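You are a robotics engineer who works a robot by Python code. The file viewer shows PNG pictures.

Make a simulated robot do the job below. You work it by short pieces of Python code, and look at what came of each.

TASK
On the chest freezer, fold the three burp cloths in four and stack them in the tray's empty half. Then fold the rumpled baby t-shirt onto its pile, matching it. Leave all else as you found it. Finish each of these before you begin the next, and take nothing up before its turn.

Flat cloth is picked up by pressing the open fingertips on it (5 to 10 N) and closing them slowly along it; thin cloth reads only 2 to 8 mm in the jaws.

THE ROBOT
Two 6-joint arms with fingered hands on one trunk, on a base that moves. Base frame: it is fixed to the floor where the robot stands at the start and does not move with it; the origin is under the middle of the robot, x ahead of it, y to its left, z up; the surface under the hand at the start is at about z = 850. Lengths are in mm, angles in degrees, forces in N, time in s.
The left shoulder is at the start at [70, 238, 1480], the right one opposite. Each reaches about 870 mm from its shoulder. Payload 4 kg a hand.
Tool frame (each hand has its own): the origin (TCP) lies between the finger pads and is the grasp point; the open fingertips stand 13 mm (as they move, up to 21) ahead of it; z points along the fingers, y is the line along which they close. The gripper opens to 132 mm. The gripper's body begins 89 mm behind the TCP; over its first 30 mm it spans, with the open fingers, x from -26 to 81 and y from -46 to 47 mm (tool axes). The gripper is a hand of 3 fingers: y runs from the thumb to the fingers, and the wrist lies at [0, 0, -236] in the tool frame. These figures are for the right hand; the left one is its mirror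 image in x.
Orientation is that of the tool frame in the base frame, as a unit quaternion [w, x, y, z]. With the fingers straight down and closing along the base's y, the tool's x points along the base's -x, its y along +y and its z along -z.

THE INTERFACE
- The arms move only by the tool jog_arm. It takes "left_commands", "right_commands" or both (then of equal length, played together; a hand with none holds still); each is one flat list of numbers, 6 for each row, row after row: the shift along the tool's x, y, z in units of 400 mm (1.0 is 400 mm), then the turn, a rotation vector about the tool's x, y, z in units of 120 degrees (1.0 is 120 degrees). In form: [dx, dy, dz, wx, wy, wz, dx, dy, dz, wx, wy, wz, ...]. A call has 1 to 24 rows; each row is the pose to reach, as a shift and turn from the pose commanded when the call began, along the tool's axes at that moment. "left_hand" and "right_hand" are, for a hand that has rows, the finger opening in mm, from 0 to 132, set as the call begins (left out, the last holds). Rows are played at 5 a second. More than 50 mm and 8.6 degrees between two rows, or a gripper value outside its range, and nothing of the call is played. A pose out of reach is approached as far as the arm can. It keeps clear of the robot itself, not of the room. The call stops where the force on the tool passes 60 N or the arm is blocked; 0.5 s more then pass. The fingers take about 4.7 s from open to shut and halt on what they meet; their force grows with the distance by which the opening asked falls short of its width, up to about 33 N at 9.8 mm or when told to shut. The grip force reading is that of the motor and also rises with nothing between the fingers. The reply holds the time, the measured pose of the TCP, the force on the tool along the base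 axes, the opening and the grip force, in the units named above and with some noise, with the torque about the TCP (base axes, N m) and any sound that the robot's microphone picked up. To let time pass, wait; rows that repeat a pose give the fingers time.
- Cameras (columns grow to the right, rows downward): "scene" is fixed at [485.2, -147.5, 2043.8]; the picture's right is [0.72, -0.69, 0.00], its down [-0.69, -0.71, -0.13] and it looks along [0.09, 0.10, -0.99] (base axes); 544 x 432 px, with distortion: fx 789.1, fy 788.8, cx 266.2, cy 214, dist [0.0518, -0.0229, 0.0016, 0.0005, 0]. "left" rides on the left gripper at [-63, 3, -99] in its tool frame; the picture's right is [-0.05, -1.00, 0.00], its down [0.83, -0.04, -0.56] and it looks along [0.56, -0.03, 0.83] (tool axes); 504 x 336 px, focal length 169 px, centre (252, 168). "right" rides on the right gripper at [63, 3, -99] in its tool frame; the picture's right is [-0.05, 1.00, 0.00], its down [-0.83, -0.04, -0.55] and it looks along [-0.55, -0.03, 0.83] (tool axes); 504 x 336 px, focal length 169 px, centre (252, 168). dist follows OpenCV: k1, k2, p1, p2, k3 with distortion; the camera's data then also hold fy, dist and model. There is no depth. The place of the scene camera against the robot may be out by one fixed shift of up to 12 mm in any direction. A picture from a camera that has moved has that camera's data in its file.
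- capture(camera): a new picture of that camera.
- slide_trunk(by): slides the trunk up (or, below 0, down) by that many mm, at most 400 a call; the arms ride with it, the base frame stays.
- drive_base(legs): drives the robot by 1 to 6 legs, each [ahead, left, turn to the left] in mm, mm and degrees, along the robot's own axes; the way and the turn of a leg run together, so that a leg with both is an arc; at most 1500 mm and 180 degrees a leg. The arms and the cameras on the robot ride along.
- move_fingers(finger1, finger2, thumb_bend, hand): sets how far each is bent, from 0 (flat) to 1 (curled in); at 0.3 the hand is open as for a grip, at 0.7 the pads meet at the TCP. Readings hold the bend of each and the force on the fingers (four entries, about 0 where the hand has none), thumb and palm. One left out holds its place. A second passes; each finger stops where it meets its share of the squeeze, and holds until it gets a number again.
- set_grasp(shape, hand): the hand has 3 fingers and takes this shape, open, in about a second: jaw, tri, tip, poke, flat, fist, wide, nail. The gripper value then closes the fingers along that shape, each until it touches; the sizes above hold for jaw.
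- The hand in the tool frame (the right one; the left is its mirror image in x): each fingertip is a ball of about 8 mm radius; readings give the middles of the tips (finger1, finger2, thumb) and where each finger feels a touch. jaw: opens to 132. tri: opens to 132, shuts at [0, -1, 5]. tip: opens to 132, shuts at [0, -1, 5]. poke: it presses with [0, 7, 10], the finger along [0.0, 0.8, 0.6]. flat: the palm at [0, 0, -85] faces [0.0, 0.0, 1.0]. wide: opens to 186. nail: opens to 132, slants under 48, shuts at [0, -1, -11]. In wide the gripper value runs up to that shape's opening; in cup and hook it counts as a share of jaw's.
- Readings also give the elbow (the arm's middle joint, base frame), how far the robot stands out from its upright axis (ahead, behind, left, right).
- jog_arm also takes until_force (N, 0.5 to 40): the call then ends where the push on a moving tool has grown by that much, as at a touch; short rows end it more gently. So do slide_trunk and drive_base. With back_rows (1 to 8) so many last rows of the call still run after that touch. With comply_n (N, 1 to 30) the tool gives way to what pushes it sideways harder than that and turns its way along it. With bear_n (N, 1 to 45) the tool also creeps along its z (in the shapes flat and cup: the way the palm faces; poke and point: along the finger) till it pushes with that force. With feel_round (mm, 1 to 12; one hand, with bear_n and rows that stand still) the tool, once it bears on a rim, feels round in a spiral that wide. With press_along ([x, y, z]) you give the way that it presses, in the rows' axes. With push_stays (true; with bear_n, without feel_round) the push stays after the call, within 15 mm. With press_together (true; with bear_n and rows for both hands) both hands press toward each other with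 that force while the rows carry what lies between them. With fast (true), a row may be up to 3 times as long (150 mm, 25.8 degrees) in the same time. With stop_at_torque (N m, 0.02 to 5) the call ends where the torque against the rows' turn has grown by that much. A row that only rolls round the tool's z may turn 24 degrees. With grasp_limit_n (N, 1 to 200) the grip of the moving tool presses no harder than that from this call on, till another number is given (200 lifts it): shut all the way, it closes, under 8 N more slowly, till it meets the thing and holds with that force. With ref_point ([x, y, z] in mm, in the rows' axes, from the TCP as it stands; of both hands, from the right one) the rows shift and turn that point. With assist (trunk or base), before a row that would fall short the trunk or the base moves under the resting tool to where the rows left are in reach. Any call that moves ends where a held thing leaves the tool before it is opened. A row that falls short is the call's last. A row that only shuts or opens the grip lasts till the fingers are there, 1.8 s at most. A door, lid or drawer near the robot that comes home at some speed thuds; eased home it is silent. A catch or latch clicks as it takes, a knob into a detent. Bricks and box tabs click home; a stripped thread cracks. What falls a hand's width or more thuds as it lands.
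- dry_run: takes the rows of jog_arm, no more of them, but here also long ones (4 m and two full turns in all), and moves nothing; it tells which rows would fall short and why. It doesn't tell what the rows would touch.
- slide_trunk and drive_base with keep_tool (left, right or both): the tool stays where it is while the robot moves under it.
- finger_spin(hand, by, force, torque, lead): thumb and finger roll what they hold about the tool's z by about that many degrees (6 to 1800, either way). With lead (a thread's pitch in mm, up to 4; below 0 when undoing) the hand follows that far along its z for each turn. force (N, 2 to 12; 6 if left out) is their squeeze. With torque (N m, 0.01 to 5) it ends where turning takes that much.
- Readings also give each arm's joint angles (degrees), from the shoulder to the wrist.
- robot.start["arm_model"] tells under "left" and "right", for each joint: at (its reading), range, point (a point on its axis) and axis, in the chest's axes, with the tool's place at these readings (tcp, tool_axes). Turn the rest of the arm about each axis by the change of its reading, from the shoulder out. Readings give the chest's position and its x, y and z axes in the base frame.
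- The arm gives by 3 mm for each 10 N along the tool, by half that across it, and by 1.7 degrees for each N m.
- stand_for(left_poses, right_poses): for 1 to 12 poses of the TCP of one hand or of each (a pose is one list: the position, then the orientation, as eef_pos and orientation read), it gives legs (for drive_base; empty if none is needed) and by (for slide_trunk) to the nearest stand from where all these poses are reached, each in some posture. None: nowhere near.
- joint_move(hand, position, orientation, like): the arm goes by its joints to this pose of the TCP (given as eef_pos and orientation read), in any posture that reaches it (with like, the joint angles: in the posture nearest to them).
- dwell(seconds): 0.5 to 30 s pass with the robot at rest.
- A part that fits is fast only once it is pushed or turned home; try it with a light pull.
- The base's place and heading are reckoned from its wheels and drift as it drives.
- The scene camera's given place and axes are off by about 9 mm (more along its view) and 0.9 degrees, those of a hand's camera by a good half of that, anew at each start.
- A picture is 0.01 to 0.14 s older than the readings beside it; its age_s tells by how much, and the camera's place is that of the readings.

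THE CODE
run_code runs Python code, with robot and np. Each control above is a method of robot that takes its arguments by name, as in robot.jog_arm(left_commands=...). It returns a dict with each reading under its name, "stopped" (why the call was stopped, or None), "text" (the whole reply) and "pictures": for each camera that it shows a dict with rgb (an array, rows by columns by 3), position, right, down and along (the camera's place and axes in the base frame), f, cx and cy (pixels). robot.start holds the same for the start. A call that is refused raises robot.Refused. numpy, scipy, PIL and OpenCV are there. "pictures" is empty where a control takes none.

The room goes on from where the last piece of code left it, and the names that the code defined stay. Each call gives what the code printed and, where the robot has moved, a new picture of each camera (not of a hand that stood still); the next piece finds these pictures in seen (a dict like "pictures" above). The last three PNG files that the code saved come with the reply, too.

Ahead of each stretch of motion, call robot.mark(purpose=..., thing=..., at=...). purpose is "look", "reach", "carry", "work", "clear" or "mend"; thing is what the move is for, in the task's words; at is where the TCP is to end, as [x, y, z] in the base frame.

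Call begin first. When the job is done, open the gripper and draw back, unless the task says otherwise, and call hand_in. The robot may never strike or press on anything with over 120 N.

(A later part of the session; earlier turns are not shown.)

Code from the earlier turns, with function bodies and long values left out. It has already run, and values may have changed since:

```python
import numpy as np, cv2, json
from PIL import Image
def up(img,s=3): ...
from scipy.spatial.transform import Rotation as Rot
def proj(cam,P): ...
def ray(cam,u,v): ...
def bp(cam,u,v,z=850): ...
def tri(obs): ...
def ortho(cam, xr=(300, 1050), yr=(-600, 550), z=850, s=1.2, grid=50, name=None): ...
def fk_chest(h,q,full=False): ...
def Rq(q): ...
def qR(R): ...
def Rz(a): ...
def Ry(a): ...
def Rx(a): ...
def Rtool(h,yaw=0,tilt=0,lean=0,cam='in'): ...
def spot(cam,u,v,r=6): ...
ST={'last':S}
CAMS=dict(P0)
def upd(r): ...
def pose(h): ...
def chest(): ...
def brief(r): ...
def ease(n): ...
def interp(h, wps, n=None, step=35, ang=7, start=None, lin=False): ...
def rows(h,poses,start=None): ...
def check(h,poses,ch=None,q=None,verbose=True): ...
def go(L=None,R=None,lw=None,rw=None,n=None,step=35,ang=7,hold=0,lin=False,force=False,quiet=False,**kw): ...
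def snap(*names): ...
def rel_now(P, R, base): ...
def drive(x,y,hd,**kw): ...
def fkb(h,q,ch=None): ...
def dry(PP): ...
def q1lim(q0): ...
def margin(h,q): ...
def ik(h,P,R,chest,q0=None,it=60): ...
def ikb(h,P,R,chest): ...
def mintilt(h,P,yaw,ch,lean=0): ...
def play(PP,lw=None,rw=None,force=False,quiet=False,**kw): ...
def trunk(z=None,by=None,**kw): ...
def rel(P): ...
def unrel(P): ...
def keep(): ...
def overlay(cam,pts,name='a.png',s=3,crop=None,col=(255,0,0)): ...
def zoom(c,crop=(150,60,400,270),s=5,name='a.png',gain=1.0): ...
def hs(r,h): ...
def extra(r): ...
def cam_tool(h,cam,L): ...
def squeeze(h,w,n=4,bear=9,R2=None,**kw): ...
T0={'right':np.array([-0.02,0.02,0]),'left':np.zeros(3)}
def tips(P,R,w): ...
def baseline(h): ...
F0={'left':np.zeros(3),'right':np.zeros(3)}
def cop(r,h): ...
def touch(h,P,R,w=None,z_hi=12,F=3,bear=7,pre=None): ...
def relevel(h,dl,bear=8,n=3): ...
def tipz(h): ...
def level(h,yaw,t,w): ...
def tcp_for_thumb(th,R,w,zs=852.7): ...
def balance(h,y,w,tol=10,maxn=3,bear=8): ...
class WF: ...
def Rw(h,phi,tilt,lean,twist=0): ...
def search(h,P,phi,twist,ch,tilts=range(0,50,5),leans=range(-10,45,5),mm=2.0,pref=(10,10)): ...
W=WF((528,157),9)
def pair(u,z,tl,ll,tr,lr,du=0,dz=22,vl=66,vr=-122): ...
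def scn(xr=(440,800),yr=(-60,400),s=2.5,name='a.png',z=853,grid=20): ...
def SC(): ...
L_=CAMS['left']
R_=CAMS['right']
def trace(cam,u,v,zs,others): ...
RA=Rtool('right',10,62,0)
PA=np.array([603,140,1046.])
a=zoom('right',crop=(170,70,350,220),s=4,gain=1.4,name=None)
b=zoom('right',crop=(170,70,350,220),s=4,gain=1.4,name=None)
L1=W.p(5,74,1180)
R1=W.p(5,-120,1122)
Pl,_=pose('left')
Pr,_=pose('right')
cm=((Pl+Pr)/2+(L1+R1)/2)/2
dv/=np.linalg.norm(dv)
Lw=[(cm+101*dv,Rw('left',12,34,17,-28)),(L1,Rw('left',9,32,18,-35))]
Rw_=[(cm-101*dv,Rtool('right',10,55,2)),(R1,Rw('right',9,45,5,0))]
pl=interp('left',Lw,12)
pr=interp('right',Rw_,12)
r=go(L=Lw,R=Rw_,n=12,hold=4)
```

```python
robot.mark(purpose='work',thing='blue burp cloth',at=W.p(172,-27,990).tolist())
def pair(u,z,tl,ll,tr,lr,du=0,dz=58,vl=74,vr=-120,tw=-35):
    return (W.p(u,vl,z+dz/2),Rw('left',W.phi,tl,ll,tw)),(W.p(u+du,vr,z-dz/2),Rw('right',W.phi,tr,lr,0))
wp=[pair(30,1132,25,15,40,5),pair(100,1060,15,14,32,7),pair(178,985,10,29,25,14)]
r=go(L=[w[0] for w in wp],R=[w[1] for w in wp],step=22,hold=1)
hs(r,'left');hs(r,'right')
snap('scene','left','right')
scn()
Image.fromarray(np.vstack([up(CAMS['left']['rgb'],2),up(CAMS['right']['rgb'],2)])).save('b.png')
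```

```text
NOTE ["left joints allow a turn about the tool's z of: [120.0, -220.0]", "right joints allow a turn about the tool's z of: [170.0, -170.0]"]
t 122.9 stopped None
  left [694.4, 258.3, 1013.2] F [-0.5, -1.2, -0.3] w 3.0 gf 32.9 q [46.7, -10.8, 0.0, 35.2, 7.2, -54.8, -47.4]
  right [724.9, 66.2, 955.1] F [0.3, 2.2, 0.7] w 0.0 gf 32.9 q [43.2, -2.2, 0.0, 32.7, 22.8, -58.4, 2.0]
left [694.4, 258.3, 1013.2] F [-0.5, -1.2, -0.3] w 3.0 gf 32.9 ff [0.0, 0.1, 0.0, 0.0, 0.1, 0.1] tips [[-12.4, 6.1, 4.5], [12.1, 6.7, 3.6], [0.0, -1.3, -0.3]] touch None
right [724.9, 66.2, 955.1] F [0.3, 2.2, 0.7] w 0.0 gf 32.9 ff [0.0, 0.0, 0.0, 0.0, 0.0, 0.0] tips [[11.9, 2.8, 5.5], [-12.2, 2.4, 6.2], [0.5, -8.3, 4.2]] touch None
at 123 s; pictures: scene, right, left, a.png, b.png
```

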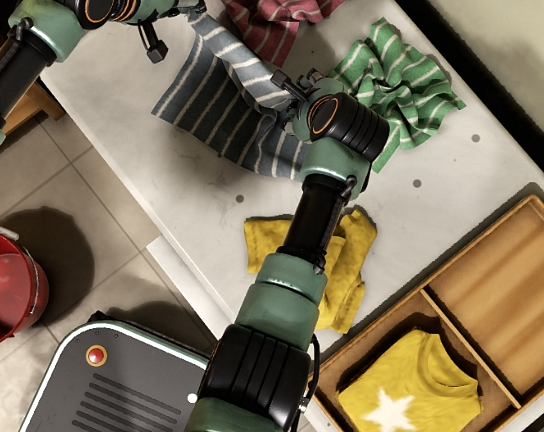

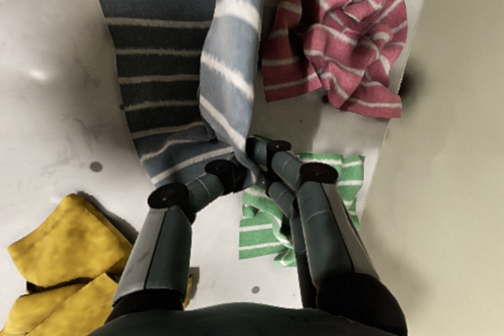

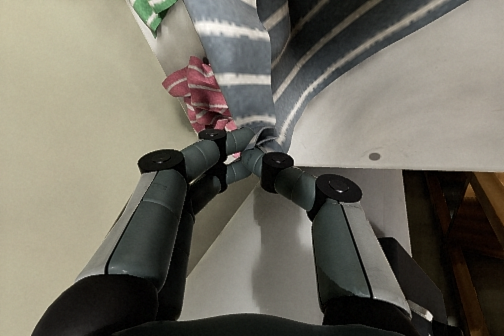

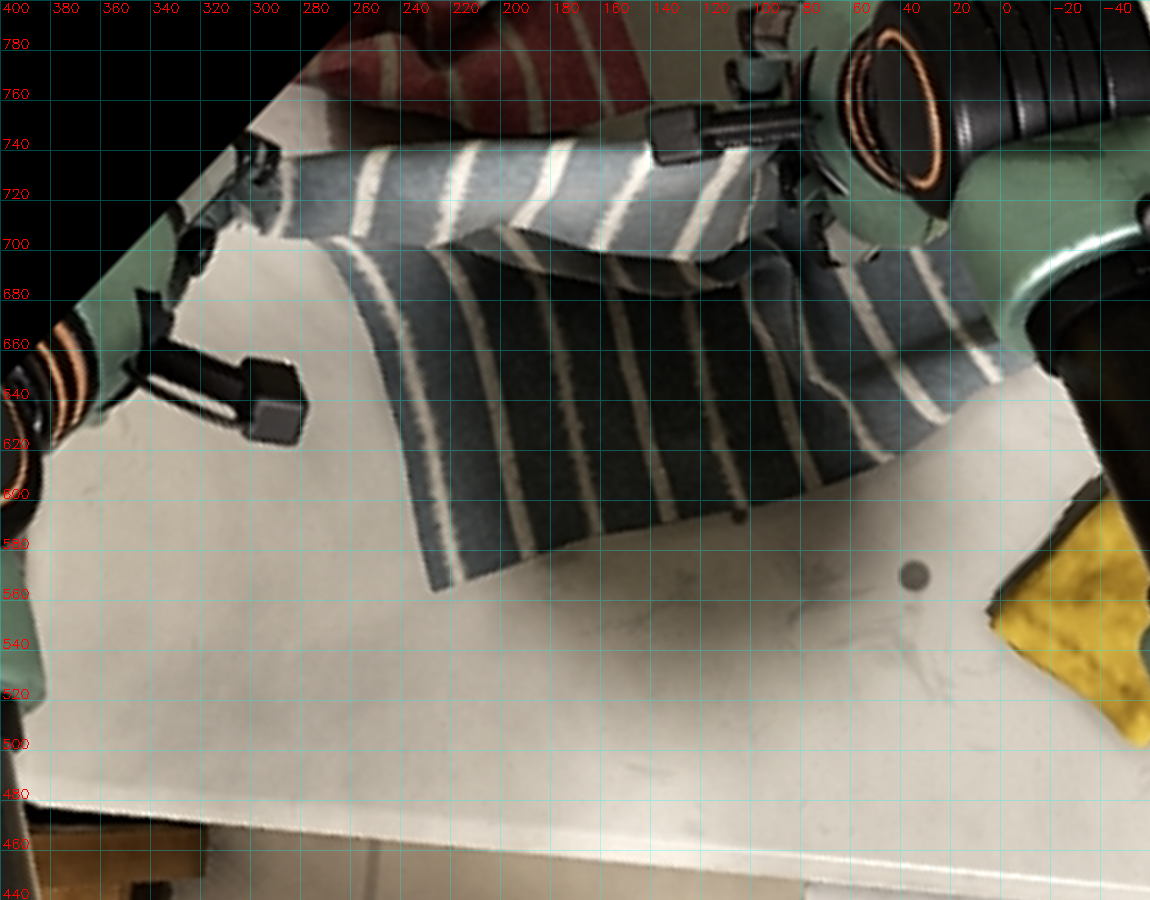

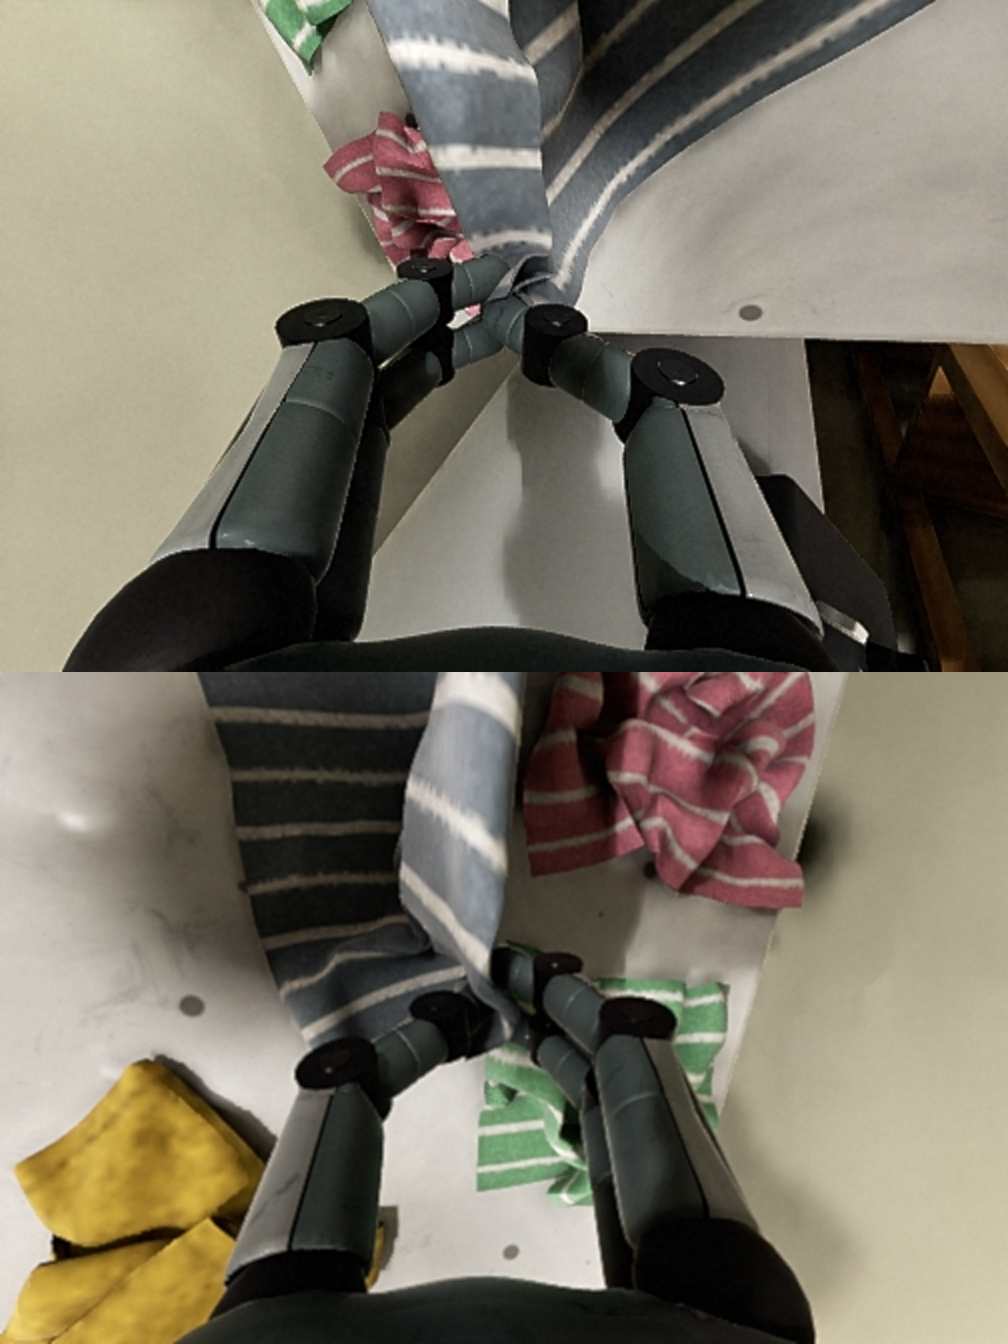

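```python
robot.mark(purpose='mend',thing='blue burp cloth',at=[745,175,900])
trunk(1440)
Lw=[((738,272,905),Rw('left',9,8,36,-35))]; Rw_=[((764,78,905),Rw('right',9,18,24,0))]
print(ikb('left',*Lw[0],chest()),ikb('right',*Rw_[0],chest()))
r=go(L=Lw,R=Rw_,step=18)
robot.mark(purpose='clear',thing='blue burp cloth',at=[700,175,960])
r=play({h:[pose(h)]*4 for h in ('left','right')},lw=42,rw=42,quiet=True); hs(r,'left');hs(r,'right')
Pl,Rl=pose('left');Pr,Rr=pose('right')
r=go(L=[(Pl-50*Rl[:,2],Rl),((640,260,975),Rtool('left',-10,8,10))],R=[(Pr-50*Rr[:,2],Rr),((700,10,965),Rtool('right',40,5,10))],step=30)
snap('scene','left','right')
scn()
```

```text
chest [44.4, -68.1, 1439.8] None
(-148.56937270625608, array([ 43.22377298,  -9.61837387,   0.        ,  30.6526045 ,
         4.38902075, -39.0920212 , -46.07714359])) (-106.68749458071153, array([ 57.5759649 ,  -4.89272648,   0.        ,   2.54301178,
        14.36875607, -33.25936352,   2.55258014]))
left n 5 worst margin (-151.9, 4, array([ 46.,  -9.,   0.,  25.,   5., -36., -46.]))
right n 5 worst margin (-107.4, 4, array([ 51.,  -5.,   0.,  16.,  12., -40.,   5.]))
Traceback (most recent call last):
  File "code71", line 6, in <module>
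    r=go(L=Lw,R=Rw_,step=18)
  File "code7", line 52, in go
    return play(PP,lw,rw,force,quiet,**kw)
  File "code13", line 9, in play
    raise Exception(d['text'])
Exception: left hand would fall short: row 2, 3, 4, 5 (row 2: joint 3 at its end (1 is at the shoulder); short by 11.0 mm and 1.0 degrees; the last pose is in reach with the trunk moved by -100.0 mm; with assist the robot looks for a place from which the rows are in reach)
right hand would fall short: row 5 (row 5: the arm is stretched; short by 7.0 mm and 2.0 degrees; the last pose is in reach with the trunk moved by -150.0 mm; with assist the robot looks for a place from which the rows are in reach)
left fingertips at the last pose, as now bent (base frame): [[740.0, 259.0, 902.0], [750.0, 280.0, 908.0], [736.0, 273.0, 905.0]]
right fingertips at the last pose, as now bent (base frame): [[765.0, 90.0, 906.0], [771.0, 69.0, 898.0], [758.0, 77.0, 899.0]]
at 125 s; pictures: scene, right, left
```

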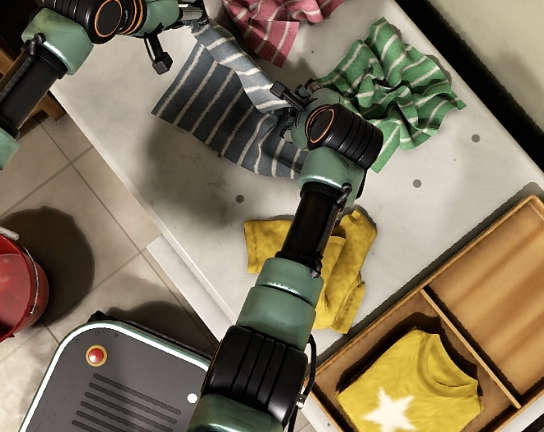

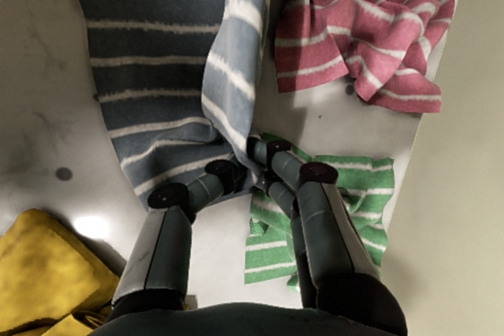

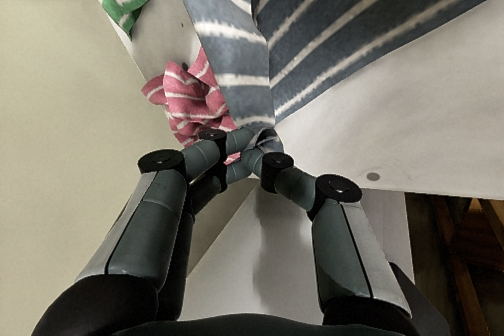

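```python
r=drive(84,-62,19)
Pl,Rl=pose('left');Pr,Rr=pose('right')
Lw=[((745,245,925),Rw('left',9,8,30,-35))]; Rw_=[((770,48,908),Rr)]
print(ikb('left',*Lw[0],chest()),ikb('right',*Rw_[0],chest()))
r=go(L=Lw,R=Rw_,step=18)
robot.mark(purpose='clear',thing='blue burp cloth',at=[700,175,960])
r=play({h:[pose(h)]*4 for h in ('left','right')},lw=44,rw=44,quiet=True); hs(r,'left');hs(r,'right')
Pl,Rl=pose('left');Pr,Rr=pose('right')
r=go(L=[(Pl-50*Rl[:,2],Rl),((630,260,975),Rtool('left',-15,8,5))],R=[(Pr-50*Rr[:,2],Rr),((690,0,965),Rtool('right',50,5,5))],step=30)
snap('scene','left','right')
scn();
```

```text
t 126.9 stopped None
  left [747.9, 231.0, 969.0] F [-0.5, -1.4, 0.0] w 3.0 gf 33.3 q [46.5, -10.9, 0.0, 35.5, 7.1, -55.1, -47.3]
  right [769.0, 37.9, 910.9] F [0.3, 2.1, 0.5] w 0.0 gf 33.1 q [42.7, -2.2, 0.0, 33.6, 22.6, -58.8, 2.2]
[79.3, -63.9, 19.2] [84.7, -63.7, 1439.8]
(-103.42463518793937, array([ 52.90409537,  -9.95186083,   0.        ,  14.36831196,
         6.16350084, -38.41510492, -44.67766915])) (14.543969928271558, array([ 48.18534836,  -2.96607413,   0.        ,  22.03879353,
        23.47186978, -53.16986912,   0.45693485]))
NOTE ["left joints allow a turn about the tool's z of: [0.0, -10.0]", "right joints allow a turn about the tool's z of: [170.0, -170.0]"]
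t 128.1 stopped None
  left [745.7, 245.7, 925.3] F [-0.3, -1.9, 0.2] w 3.0 gf 33.0 q [58.8, -10.0, 0.0, 3.5, 7.9, -33.2, -45.6]
  right [770.5, 48.2, 907.2] F [0.2, 2.7, 0.5] w 0.0 gf 33.2 q [45.4, -3.0, 0.0, 28.1, 22.5, -55.9, 1.8]
left [744.7, 245.9, 924.6] F [0.1, 0.3, 0.2] w 45.0 gf 0.0 ff [0.0, 0.0, 0.0, 0.0, 0.0, 0.1] tips [[-11.4, 30.4, 5.1], [12.8, 30.1, 4.6], [-0.5, -30.9, 3.9]] touch None
right [768.4, 47.3, 908.9] F [0.0, 0.8, 0.3] w 45.4 gf 0.0 ff [0.0, 0.0, 0.1, 0.0, 0.0, 0.1] tips [[12.0, 31.3, 4.7], [-11.8, 30.3, 4.9], [0.4, -31.1, 4.3]] touch None
left n 10 worst margin (-32.1, 3, array([ 79., -10.,   0., -30.,  16., -25., -49.]))
right n 10 worst margin (5.6, 9, array([ 34.,  -8.,   0.,  62.,  -0., -94., -27.]))
Traceback (most recent call last):
  File "code72", line 10, in <module>
    r=go(L=[(Pl-50*Rl[:,2],Rl),((630,260,975),Rtool('left',-15,8,5))],R=[(Pr-50*Rr[:,2],Rr),((690,0,965),Rtool('right',50,5,5))],step=30)
  File "code7", line 52, in go
    return play(PP,lw,rw,force,quiet,**kw)
  File "code13", line 9, in play
    raise Exception(d['text'])
Exception: left hand would fall short: row 1, 2, 3, 4, 5, 6, 7, 8, 9, 10 (row 1: joint 3 at its end (1 is at the shoulder); short by 9.0 mm and 0.0 degrees; another posture of the arm reaches the last pose; with assist the robot looks for a place from which the rows are in reach)
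left fingertips at the last pose, as now bent (base frame): [[656.0, 239.0, 974.0], [662.0, 262.0, 971.0], [600.0, 267.0, 968.0]]
right fingertips at the last pose, as now bent (base frame): [[701.0, 32.0, 963.0], [719.0, 16.0, 961.0], [671.0, -23.0, 958.0]]
at 131 s; pictures: scene, right, left
```

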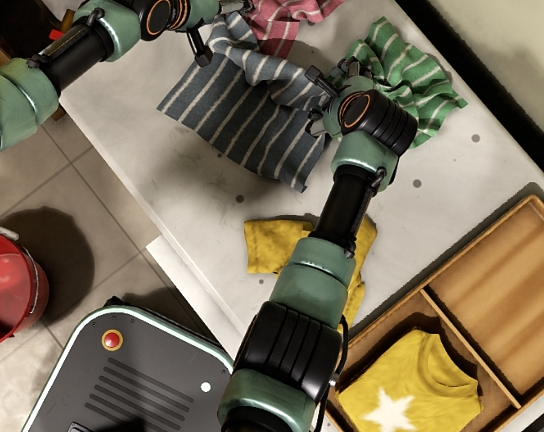

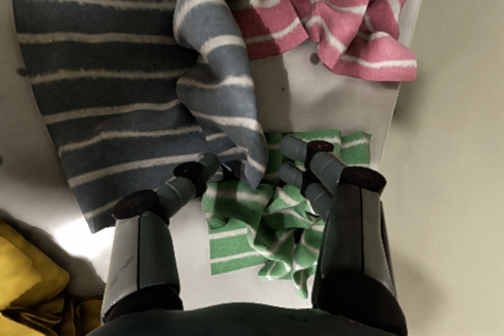

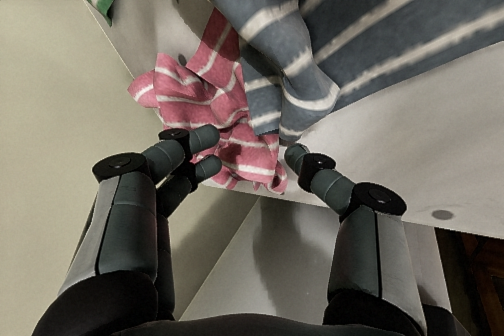

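```python
def jpath(h,P,R,n,qg=None):
    q0=np.array(ST['last'][h+'_joint angles'],float)
    q1=ikb(h,P,R,chest())[1] if qg is None else qg
    Pm,Rm=pose(h); pf,rf=fkb(h,q0); out=[]
    for t in ease(n):
        p,r=fkb(h,q0+(q1-q0)*t); out.append((p+(Pm-pf)*(1-t),r))
    return out
PLh=np.array([625,245,975.]);RLh=Rtool('left',-15,8,5)
PRh=np.array([690,0,965.]);RRh=Rtool('right',50,5,5)
pl=jpath('left',PLh,RLh,12); print([p[0].round().tolist() for p in pl])
Pr,Rr=pose('right'); pr=interp('right',[(Pr-50*Rr[:,2],Rr),(PRh,RRh)],12)
print(dry({'left':pl,'right':pr})['text'])
```

```text
[[742.0, 245.0, 925.0], [738.0, 244.0, 926.0], [731.0, 243.0, 927.0], [723.0, 243.0, 930.0], [713.0, 242.0, 934.0], [701.0, 242.0, 938.0], [688.0, 243.0, 944.0], [674.0, 243.0, 951.0], [660.0, 244.0, 958.0], [646.0, 244.0, 964.0], [634.0, 245.0, 970.0], [625.0, 245.0, 975.0]]
every row is in reach
left fingertips at the last pose, as now bent (base frame): [[651.0, 224.0, 974.0], [657.0, 247.0, 971.0], [595.0, 252.0, 968.0]]
right fingertips at the last pose, as now bent (base frame): [[701.0, 32.0, 963.0], [719.0, 16.0, 961.0], [671.0, -23.0, 958.0]]
at 131 s; pictures: scene
```

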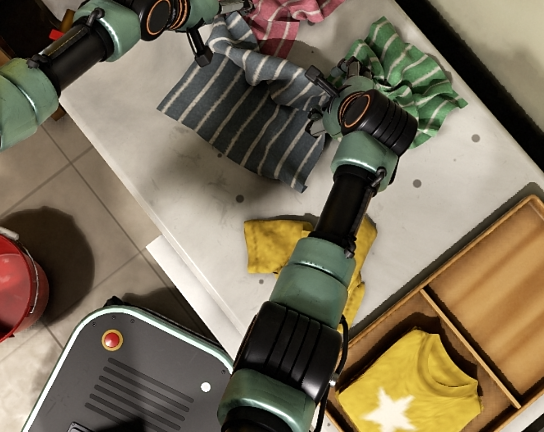

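```python
keep(); scn(xr=(480,840),yr=(-100,340),s=2.7);
ortho(CAMS['right'],xr=(480,840),yr=(-100,340),s=2.7,grid=20,z=853,name='b.png');
```

```text
at 131 s; pictures: a.png, b.png
```

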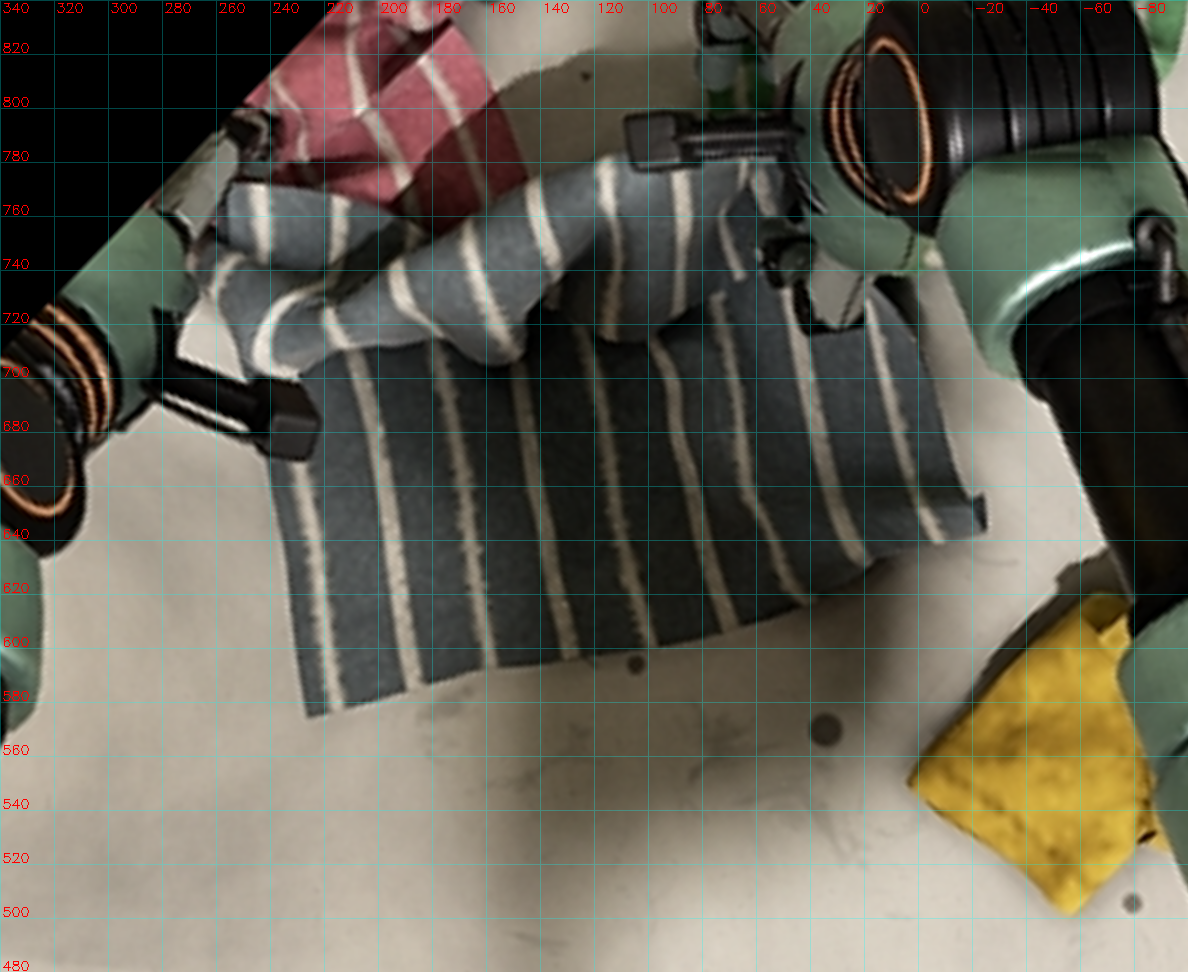

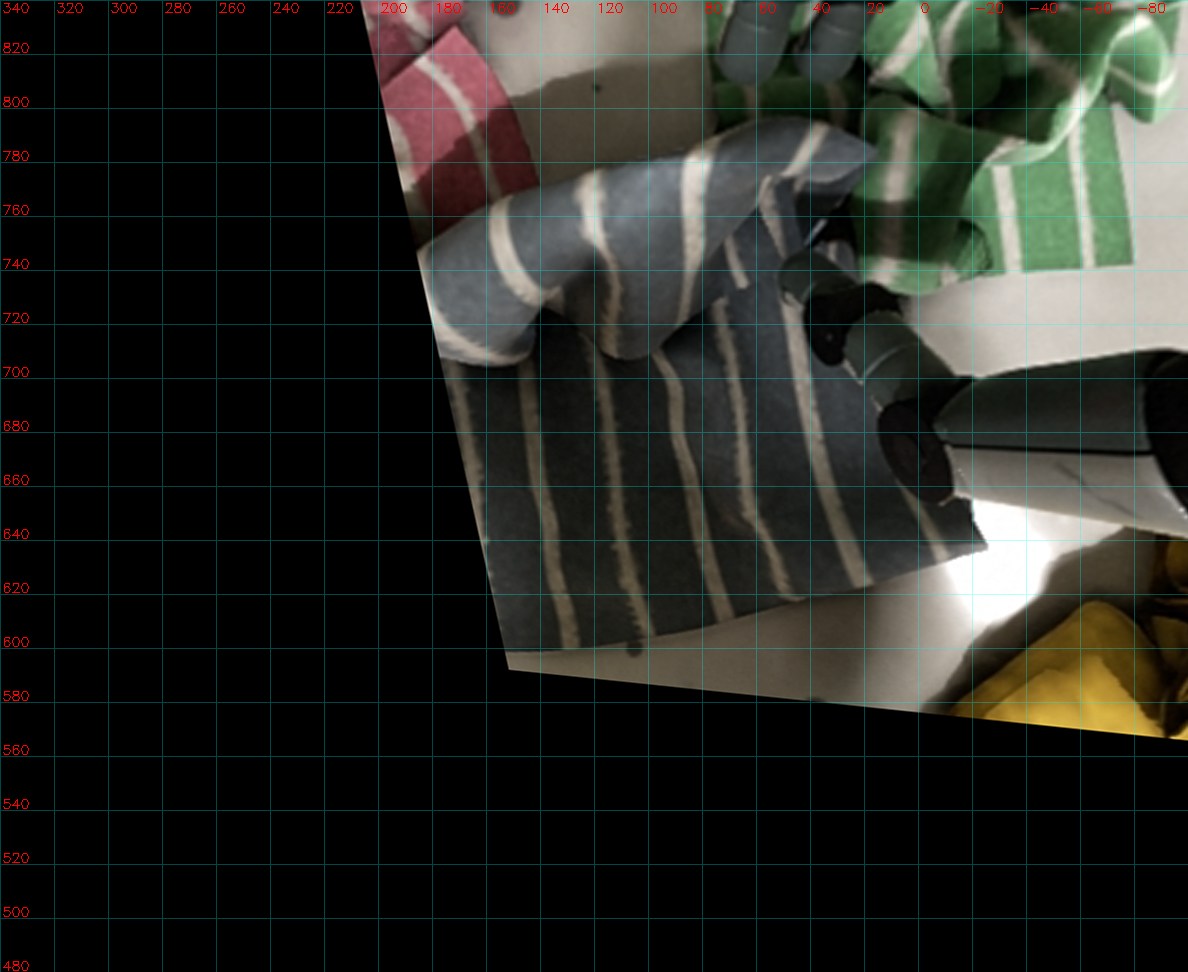

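```python
def level(h,yaw,t,w):
    off=np.interp(w,[20,40,60],[-0.6,0.6,0.9]) if h=='left' else np.interp(w,[20,40,60],[0.6,0.9,1.2])
    l=np.degrees(np.arcsin((11.8*abs(np.sin(np.radians(t)))+off)/(w+17)))
    return Rtool(h,yaw,t,l)
def plan_pinch(h,th,yaw,w,ch=None,zs=852.7,mm=1.0,t0=0):
    ch=ch or chest()
    for t in list(range(t0,31,2)):
        R=level(h,yaw,t,w);P=tcp_for_thumb(th,R,w,zs)
        s=[ikb(h,P+[0,0,dz],R,ch) for dz in (-4,22)]
        if min(s[0][0],s[1][0])>mm and s[0][1][3]>18: return P,R,t
    return None
for cz in (1440,1420,1400,1380):
    ch=chest()[:2]+(cz,chest()[3])
    print(cz,[ (x[0].round().tolist(),x[2]) if x else None for x in (plan_pinch('left',(585,216),-15,45,ch),plan_pinch('right',(645,-11),47,45,ch))])
```

```text
1440 [None, ([666.0, 12.0, 865.0], 0)]
1420 [([615.0, 208.0, 866.0], 2), ([666.0, 12.0, 866.0], 2)]
1400 [([615.0, 208.0, 866.0], 4), ([666.0, 12.0, 866.0], 2)]
1380 [([615.0, 208.0, 866.0], 6), ([666.0, 11.0, 866.0], 4)]
at 131 s; pictures: none, as the robot has not moved
```

```python
ch=chest()[:2]+(1410,chest()[3])
PL,RL,_=plan_pinch('left',(585,216),-15,45,ch,t0=4); PR,RR,_=plan_pinch('right',(645,-11),47,45,ch,t0=2)
robot.mark(purpose='reach',thing='blue burp cloth',at=((PL+PR)/2).tolist())
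pl=jpath('left',PL+[0,0,30+52],RL,12); Pr,Rr=pose('right'); pr=interp('right',[(Pr-45*Rr[:,2],Rr),(PR+[0,0,30+52],RR)],12)
r=play({'left':pl,'right':pr},quiet=True)
trunk(1410)
r=go(L=[(PL+[0,0,16],RL)],R=[(PR+[0,0,16],RR)],step=20,hold=1)
def preview(d,w):
    ims=[]
    for h,(P,R) in d.items():
        snap(h); T=tips(P,R,w-6); T[:,2]=P[2]-13
        im=up(CAMS[h]['rgb'],4).copy(); im=(255*(im/255.)**(1/1.4)).astype(np.uint8)
        for p in T:
            u,v=proj(CAMS[h],p)+(np.array([2,-5]) if h=='left' else np.array([-2,0])); cv2.circle(im,(int((u+.5)*4),int((v+.5)*4)),5,(255,0,0),-1)
        ims.append(im[50*4:250*4,150*4:350*4])
    Image.fromarray(np.hstack(ims)).save('a.png')
preview({'left':(PL,RL),'right':(PR,RR)},45)
```

```text
chest [84.4, -63.5, 1410.1] None
NOTE ["left joints allow a turn about the tool's z of: [140.0, -190.0]", "right joints allow a turn about the tool's z of: [190.0, -150.0]"]
t 136.4 stopped None
  left [615.0, 208.3, 881.1] F [-0.3, 0.4, 0.2] w 45.0 gf 0.1 q [40.3, -13.8, 0.0, 40.6, -6.3, -82.2, -24.2]
  right [666.8, 10.9, 881.0] F [0.0, 0.6, 0.4] w 45.4 gf 0.1 q [32.3, -11.7, 0.0, 54.9, -7.7, -87.1, -21.1]
at 136 s; pictures: scene, right, left, a.png
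```

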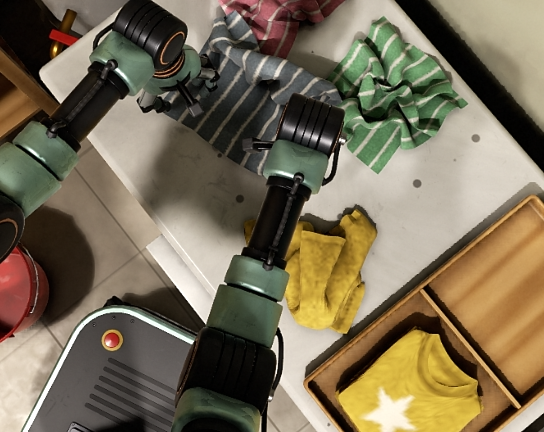

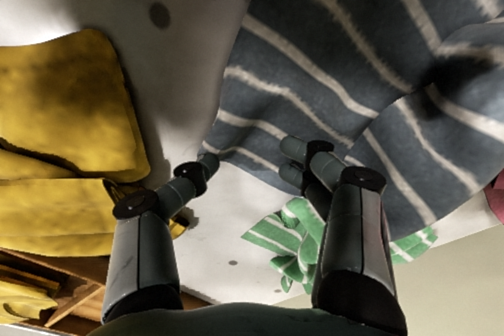

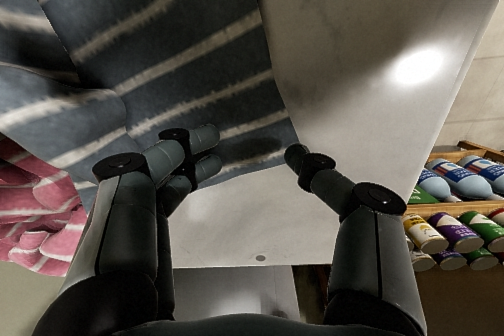

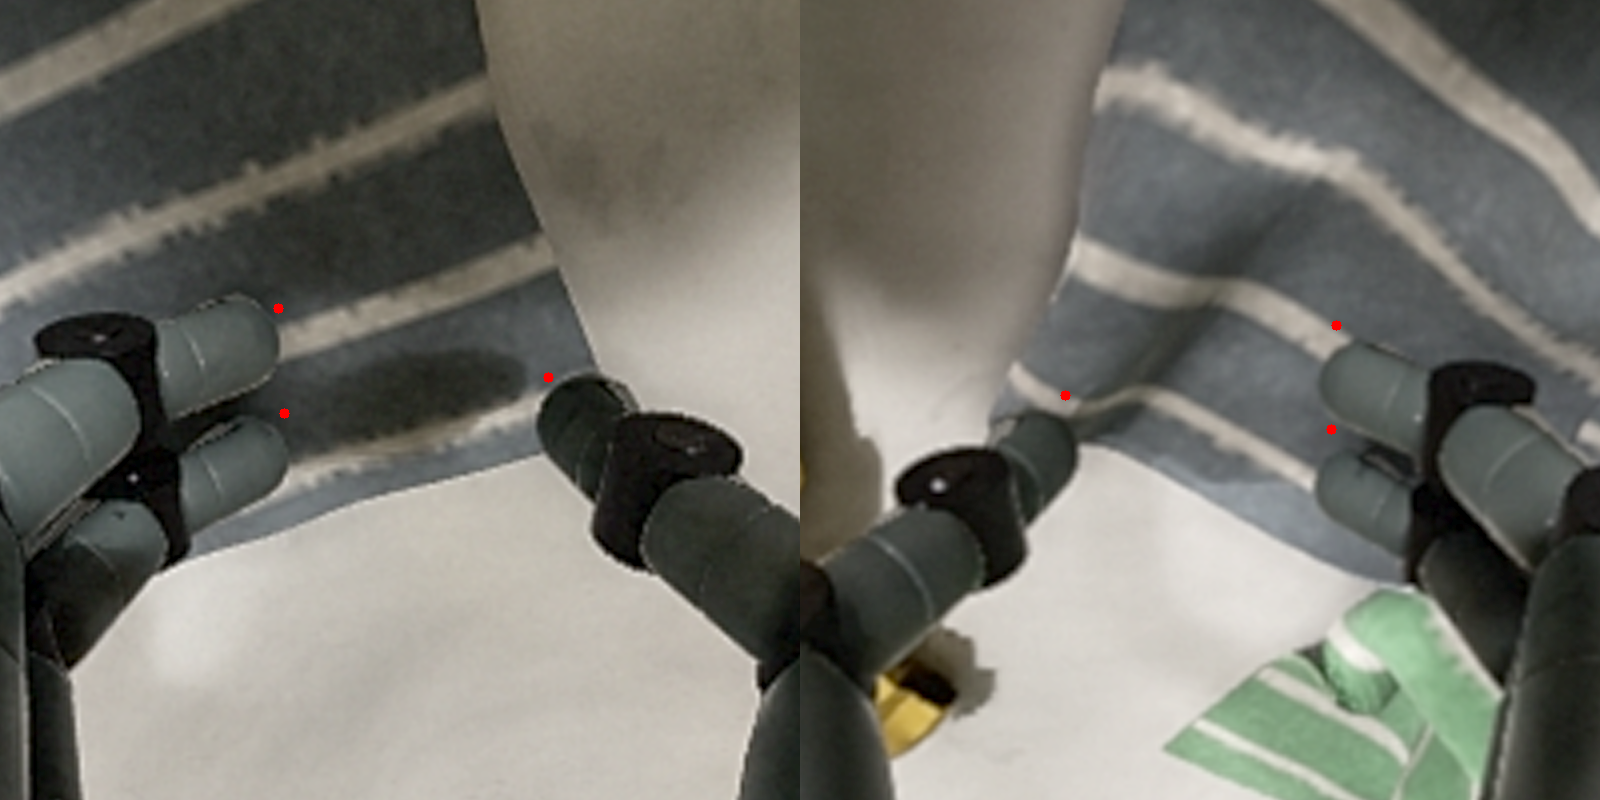

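```python
def cop(r,h,pr=True):
    R=Rq(r[h+'_orientation']); T=R.T@np.array(r[h+'_torque'])-T0[h]; F=R.T@np.array(r[h+'_ft_force'])-F0[h]
    y=(T[0]+0.014*F[1])/F[2]*1000 if abs(F[2])>1.5 else np.nan
    if pr: print('  ',h,'cop',round(y,1),'Fz',round(F[2],1),'z',r[h+'_eef_pos'][2],'lean',round(np.degrees(np.arcsin(R[2,1])),1),'w',r[h+'_gripper_width'],'ff',r[h+'_finger forces'])
    return y
def lean_by(R,dl):
    ax=np.cross(R[:,1],[0,0,1.]); ax/=np.linalg.norm(ax); return Rot.from_rotvec(ax*np.radians(dl)).as_matrix()@R
def press(d,w,bear=8,tol=0.6,maxn=3):
    # d: {hand:(P,R)} nominal contact poses; hands hover above
    for h in d: baseline(h)
    PP={h:interp(h,[(P+[0,0,1.5],R)],3)+[(P+[0,0,1.5],R)]*4 for h,(P,R) in d.items()}
    r=play(PP,quiet=True,bear_n=bear)
    for i in range(maxn+1):
        ys={h:cop(r,h) for h in d}; half=w/2+8.5
        if i==maxn or all(abs(y)<tol*half for y in ys.values()): break
        PP={}
        for h,y in ys.items():
            P,R=pose(h); dl=0 if (np.isnan(y) or abs(y)<tol*half) else np.clip(y/half,-1,1)*np.degrees(1.2/(w+17))
            PP[h]=[(P,lean_by(R,dl))]*3
        r=play(PP,quiet=True,force=True,bear_n=bear)
    return ys
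def shut(hands,w=0,n=6,bear=8,**kw):
    r=upd(robot.jog_arm(**{h+'_commands':[0.0]*6*n for h in hands},**{h+'_hand':float(w) for h in hands},bear_n=bear,**kw))
    print(extra(r),r['time_s'])
    for h in hands: hs(r,h)
    return r
def tipsview(hands=('left','right'),name='a.png'):
    ims=[]
    for h in hands:
        snap(h); ims.append(zoom(h,crop=(160,80,350,240),s=4,gain=1.5,name=None))
    Image.fromarray(np.hstack(ims)).save(name)
PL=PL-3*RL[:,1]; PR=PR-4*RR[:,1]
robot.mark(purpose='work',thing='blue burp cloth',at=((PL+PR)/2).tolist())
ys=press({'left':(PL,RL),'right':(PR,RR)},45)
if all(abs(y)<22 for y in ys.values()):
    r=shut(('left','right'),16,5)
tipsview()
```

```text
left cop -32.9 Fz -8.7 z 865.4 lean 1.1 w 44.5 ff [0.0, 0.0, 0.0, 0.0, 0.0, 0.0]
   right cop -35.3 Fz -7.5 z 866.8 lean 0.9 w 44.3 ff [0.0, 0.1, 0.0, 0.0, 0.1, 0.1]
   left cop -12.3 Fz -7.9 z 865.5 lean 0.2 w 43.1 ff [0.1, 0.1, 0.1, 0.0, 0.0, 0.0]
   right cop -24.8 Fz -7.6 z 866.3 lean -0.2 w 45.0 ff [0.1, 0.1, 0.0, 0.1, 0.1, 0.0]
   left cop 11.8 Fz -7.1 z 865.4 lean 0.5 w 44.1 ff [0.0, 0.1, 0.1, 0.0, 0.0, 0.0]
   right cop -11.4 Fz -8.0 z 866.8 lean -0.4 w 43.5 ff [0.0, 0.0, 0.1, 0.0, 0.0, 0.0]
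[] 142.4
left [614.0, 208.3, 863.2] F [-0.1, -0.5, 9.2] w 10.6 gf 2.0 ff [0.0, 0.0, 0.1, 0.0, 0.0, 0.0] tips [[-11.8, 11.1, 3.4], [12.5, 9.3, 3.3], [0.6, -9.4, 1.9]] touch None
right [663.7, 10.1, 863.7] F [0.2, 1.7, 9.6] w 11.6 gf 1.5 ff [0.0, 0.1, 0.1, 0.1, 0.0, 0.0] tips [[12.3, 11.2, 4.1], [-12.2, 8.1, 2.6], [0.2, -9.6, 0.4]] touch None
at 142 s; pictures: scene, right, left, a.png
```

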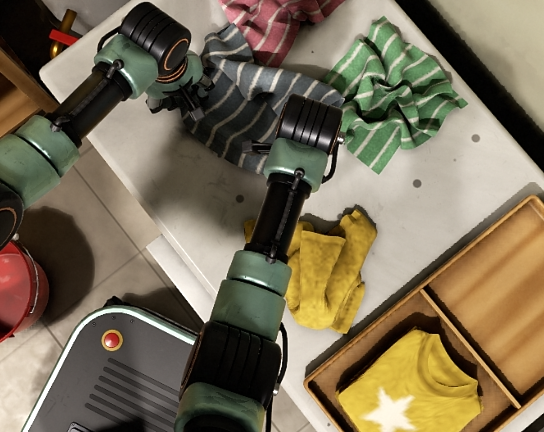

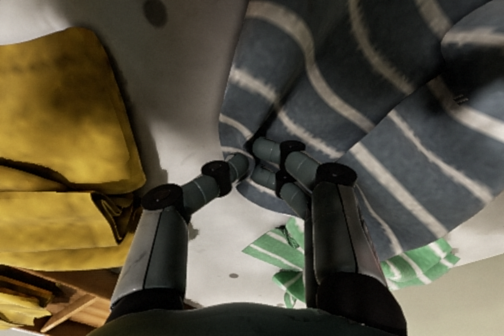

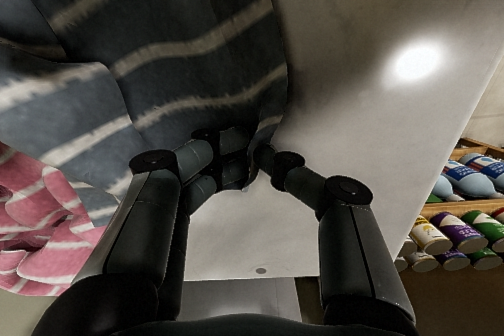

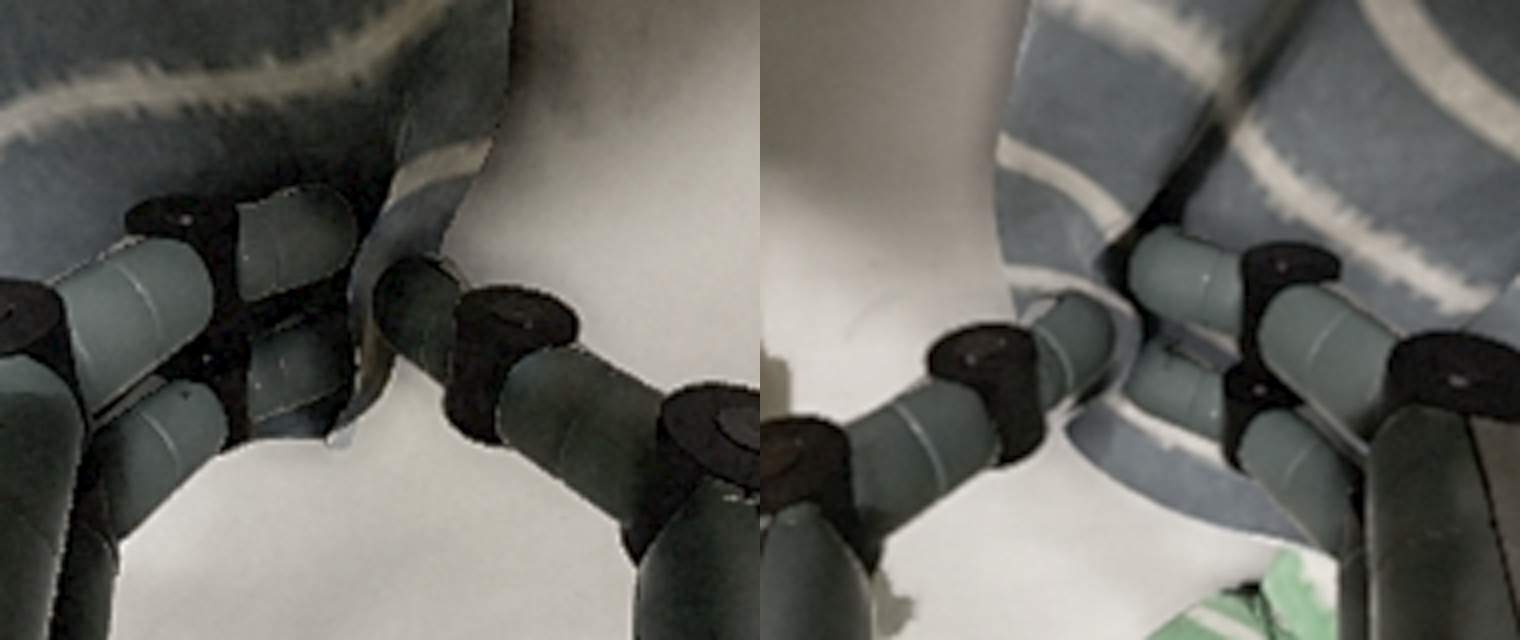

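```python
def level(h,yaw,t,w):
    off=-0.5 if h=='left' else -1.0
    l=np.degrees(np.arcsin((11.8*abs(np.sin(np.radians(t)))+off)/(w+17)))
    return Rtool(h,yaw,t,l)
r=shut(('left','right'),0,4,bear=5,grasp_limit_n=15)
Pl,Rl=pose('left');Pr,Rr=pose('right'); print(np.linalg.norm(Pl-Pr))
r=go(L=[(Pl+[0,0,30],None)],R=[(Pr+[0,0,30],None)],step=15); hs(r,'left');hs(r,'right')
tipsview()
```

```text
[] 143.9
left [613.8, 208.4, 863.6] F [0.2, -1.1, 5.1] w 8.6 gf 15.1 ff [0.0, 0.0, 0.0, 0.1, 0.0, 0.0] tips [[-12.2, 9.0, 4.2], [12.5, 9.3, 3.3], [0.2, -8.3, 2.0]] touch None
right [663.6, 9.9, 864.3] F [0.1, 1.3, 5.3] w 5.5 gf 14.9 ff [0.0, 0.0, 0.1, 0.0, 0.0, 0.1] tips [[12.1, 9.3, 3.3], [-12.4, 5.9, 3.0], [0.2, -6.6, 1.7]] touch None
204.65282797948336
NOTE ["left joints allow a turn about the tool's z of: [140.0, -190.0]", "right joints allow a turn about the tool's z of: [190.0, -150.0]"]
t 145.1 stopped None
  left [611.9, 209.3, 891.1] F [-0.1, 0.2, -0.2] w 8.2 gf 14.7 q [39.7, -14.2, 0.0, 43.4, -7.4, -85.3, -24.6]
  right [662.8, 9.2, 891.8] F [-0.1, 0.4, 0.6] w 4.9 gf 15.5 q [33.1, -12.1, 0.0, 55.5, -8.3, -90.7, -21.3]
left [611.9, 209.3, 891.1] F [-0.1, 0.2, -0.2] w 8.2 gf 14.7 ff [0.0, 0.0, 0.0, 0.0, 0.0, 0.0] tips [[-12.2, 9.0, 4.2], [11.4, 8.1, 3.7], [0.2, -8.3, 2.0]] touch None
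right [662.8, 9.2, 891.8] F [-0.1, 0.4, 0.6] w 4.9 gf 15.5 ff [0.0, 0.0, 0.0, 0.0, 0.0, 0.0] tips [[12.1, 9.3, 3.3], [-11.8, 6.5, 3.7], [0.2, -6.6, 1.7]] touch None
at 145 s; pictures: scene, right, left, a.png
```

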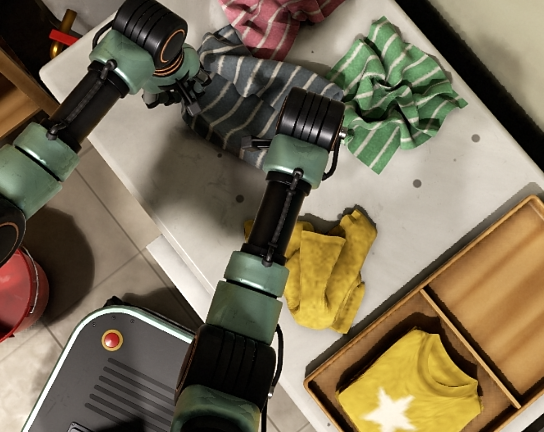

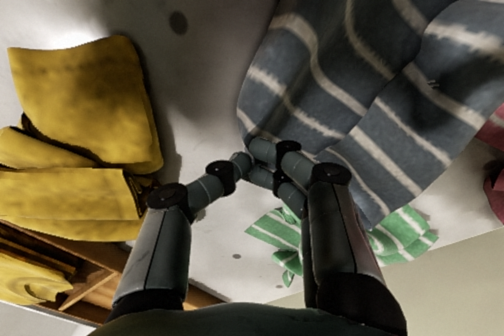

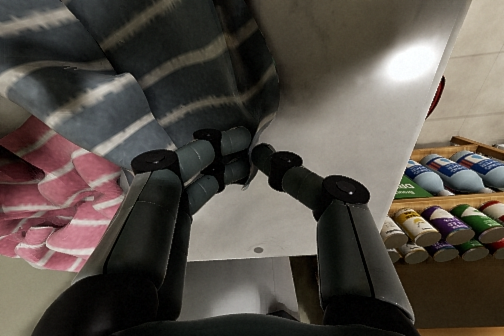

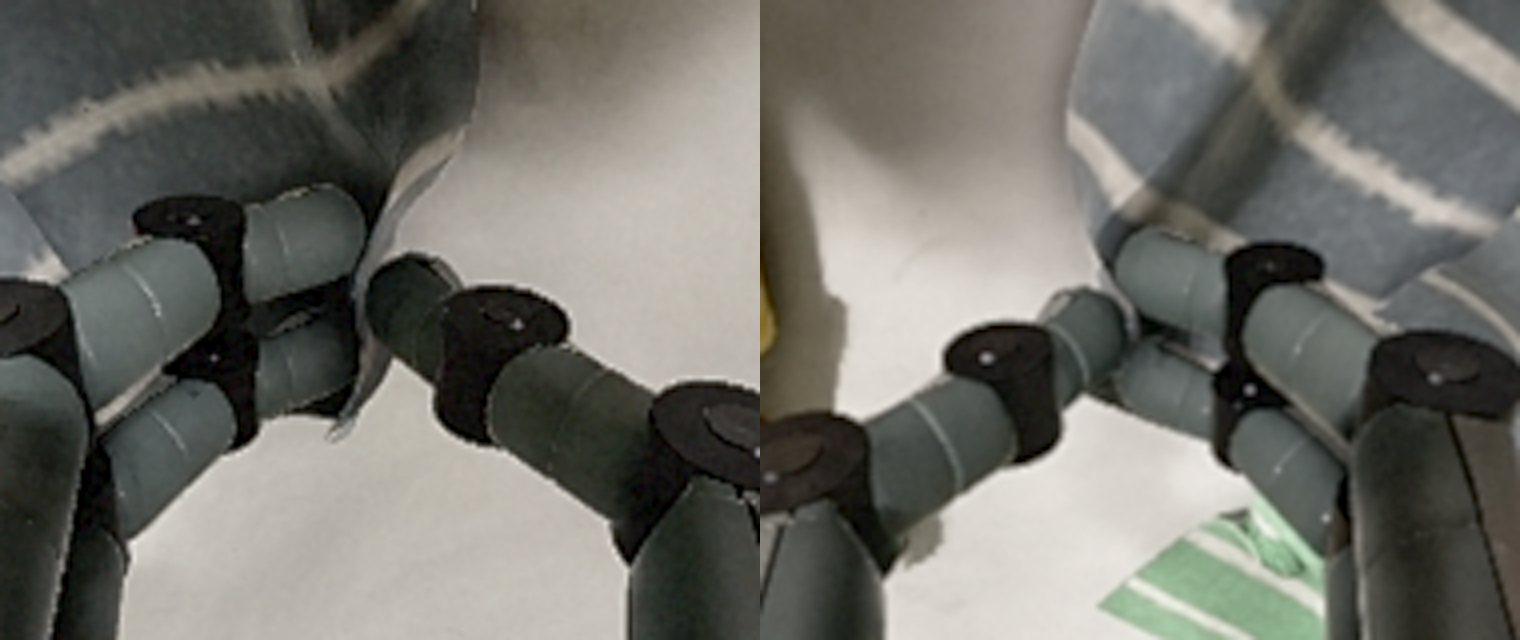

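```python
def search(h,P,phi,twist,ch=None,tilts=range(0,60,4),leans=range(-8,45,4),mm=2.5,pref=(8,6),el=22):
    ch=ch or chest()
    c=[(abs(t-pref[0])**2+abs(l-pref[1])**2,t,l) for t in tilts for l in leans]; c.sort()
    for _,t,l in c:
        s,q=ikb(h,P,Rw(h,phi,t,l,twist),ch)
        if s>mm and q[3]>el: return t,l,round(s,1)
TW={'left':-25,'right':25}
def wp2(W,pts,half=103,ch=None,v0=0,mm=3,pr=True):
    out={'left':[],'right':[]}
    for pt in pts:
        u,z=pt[:2]
        for h,sg in(('left',1),('right',-1)):
            P=W.p(u,v0+sg*half,z); s=search(h,P,W.phi,TW[h],ch,mm=mm)
            if pr: print(h,pt,s,end='; ')
            out[h].append((P,Rw(h,W.phi,s[0],s[1],TW[h])))
        if pr: print()
    return out
W=WF((545,150),10)
robot.mark(purpose='work',thing='blue burp cloth',at=W.p(0,0,1150).tolist())
trunk(1492)
o=wp2(W,[(55,1060),(0,1155)])
r=go(L=o['left'],R=o['right'],step=22,hold=3); hs(r,'left');hs(r,'right')
snap('scene','left','right')
Image.fromarray(np.vstack([up(CAMS['left']['rgb'],2),up(CAMS['right']['rgb'],2)])).save('a.png')
zoom('scene',crop=(40,0,400,240),s=3,gain=1.5,name='b.png');
```

```text
chest [85.0, -63.4, 1491.9] None
left (55, 1060) (8, 4, 5.0); right (55, 1060) (28, -8, 3.7); 
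left (0, 1155) (12, 20, 3.7); right (0, 1155) (44, 4, 3.7); 
NOTE ["left joints allow a turn about the tool's z of: [140.0, -200.0]", "right joints allow a turn about the tool's z of: [170.0, -170.0]"]
t 150.5 stopped None
  left [525.8, 250.5, 1155.8] F [0.0, 0.0, 0.2] w 8.2 gf 15.1 q [16.6, -6.7, 0.0, 113.3, 8.7, -111.7, -30.7]
  right [562.6, 48.4, 1155.7] F [0.2, 1.2, 0.2] w 4.8 gf 14.8 q [12.2, -6.1, 0.0, 109.4, 38.1, -105.0, -1.1]
left [525.8, 250.5, 1155.8] F [0.0, 0.0, 0.2] w 8.2 gf 15.1 ff [0.1, 0.0, 0.0, 0.0, 0.0, 0.0] tips [[-12.2, 9.0, 4.2], [11.4, 8.1, 3.7], [0.8, -5.9, 1.5]] touch None
right [562.6, 48.4, 1155.7] F [0.2, 1.2, 0.2] w 4.8 gf 14.8 ff [0.0, 0.1, 0.0, 0.0, 0.0, 0.0] tips [[12.1, 9.3, 3.3], [-11.8, 6.5, 3.7], [0.2, -6.6, 1.7]] touch None
at 151 s; pictures: scene, right, left, a.png, b.png
```

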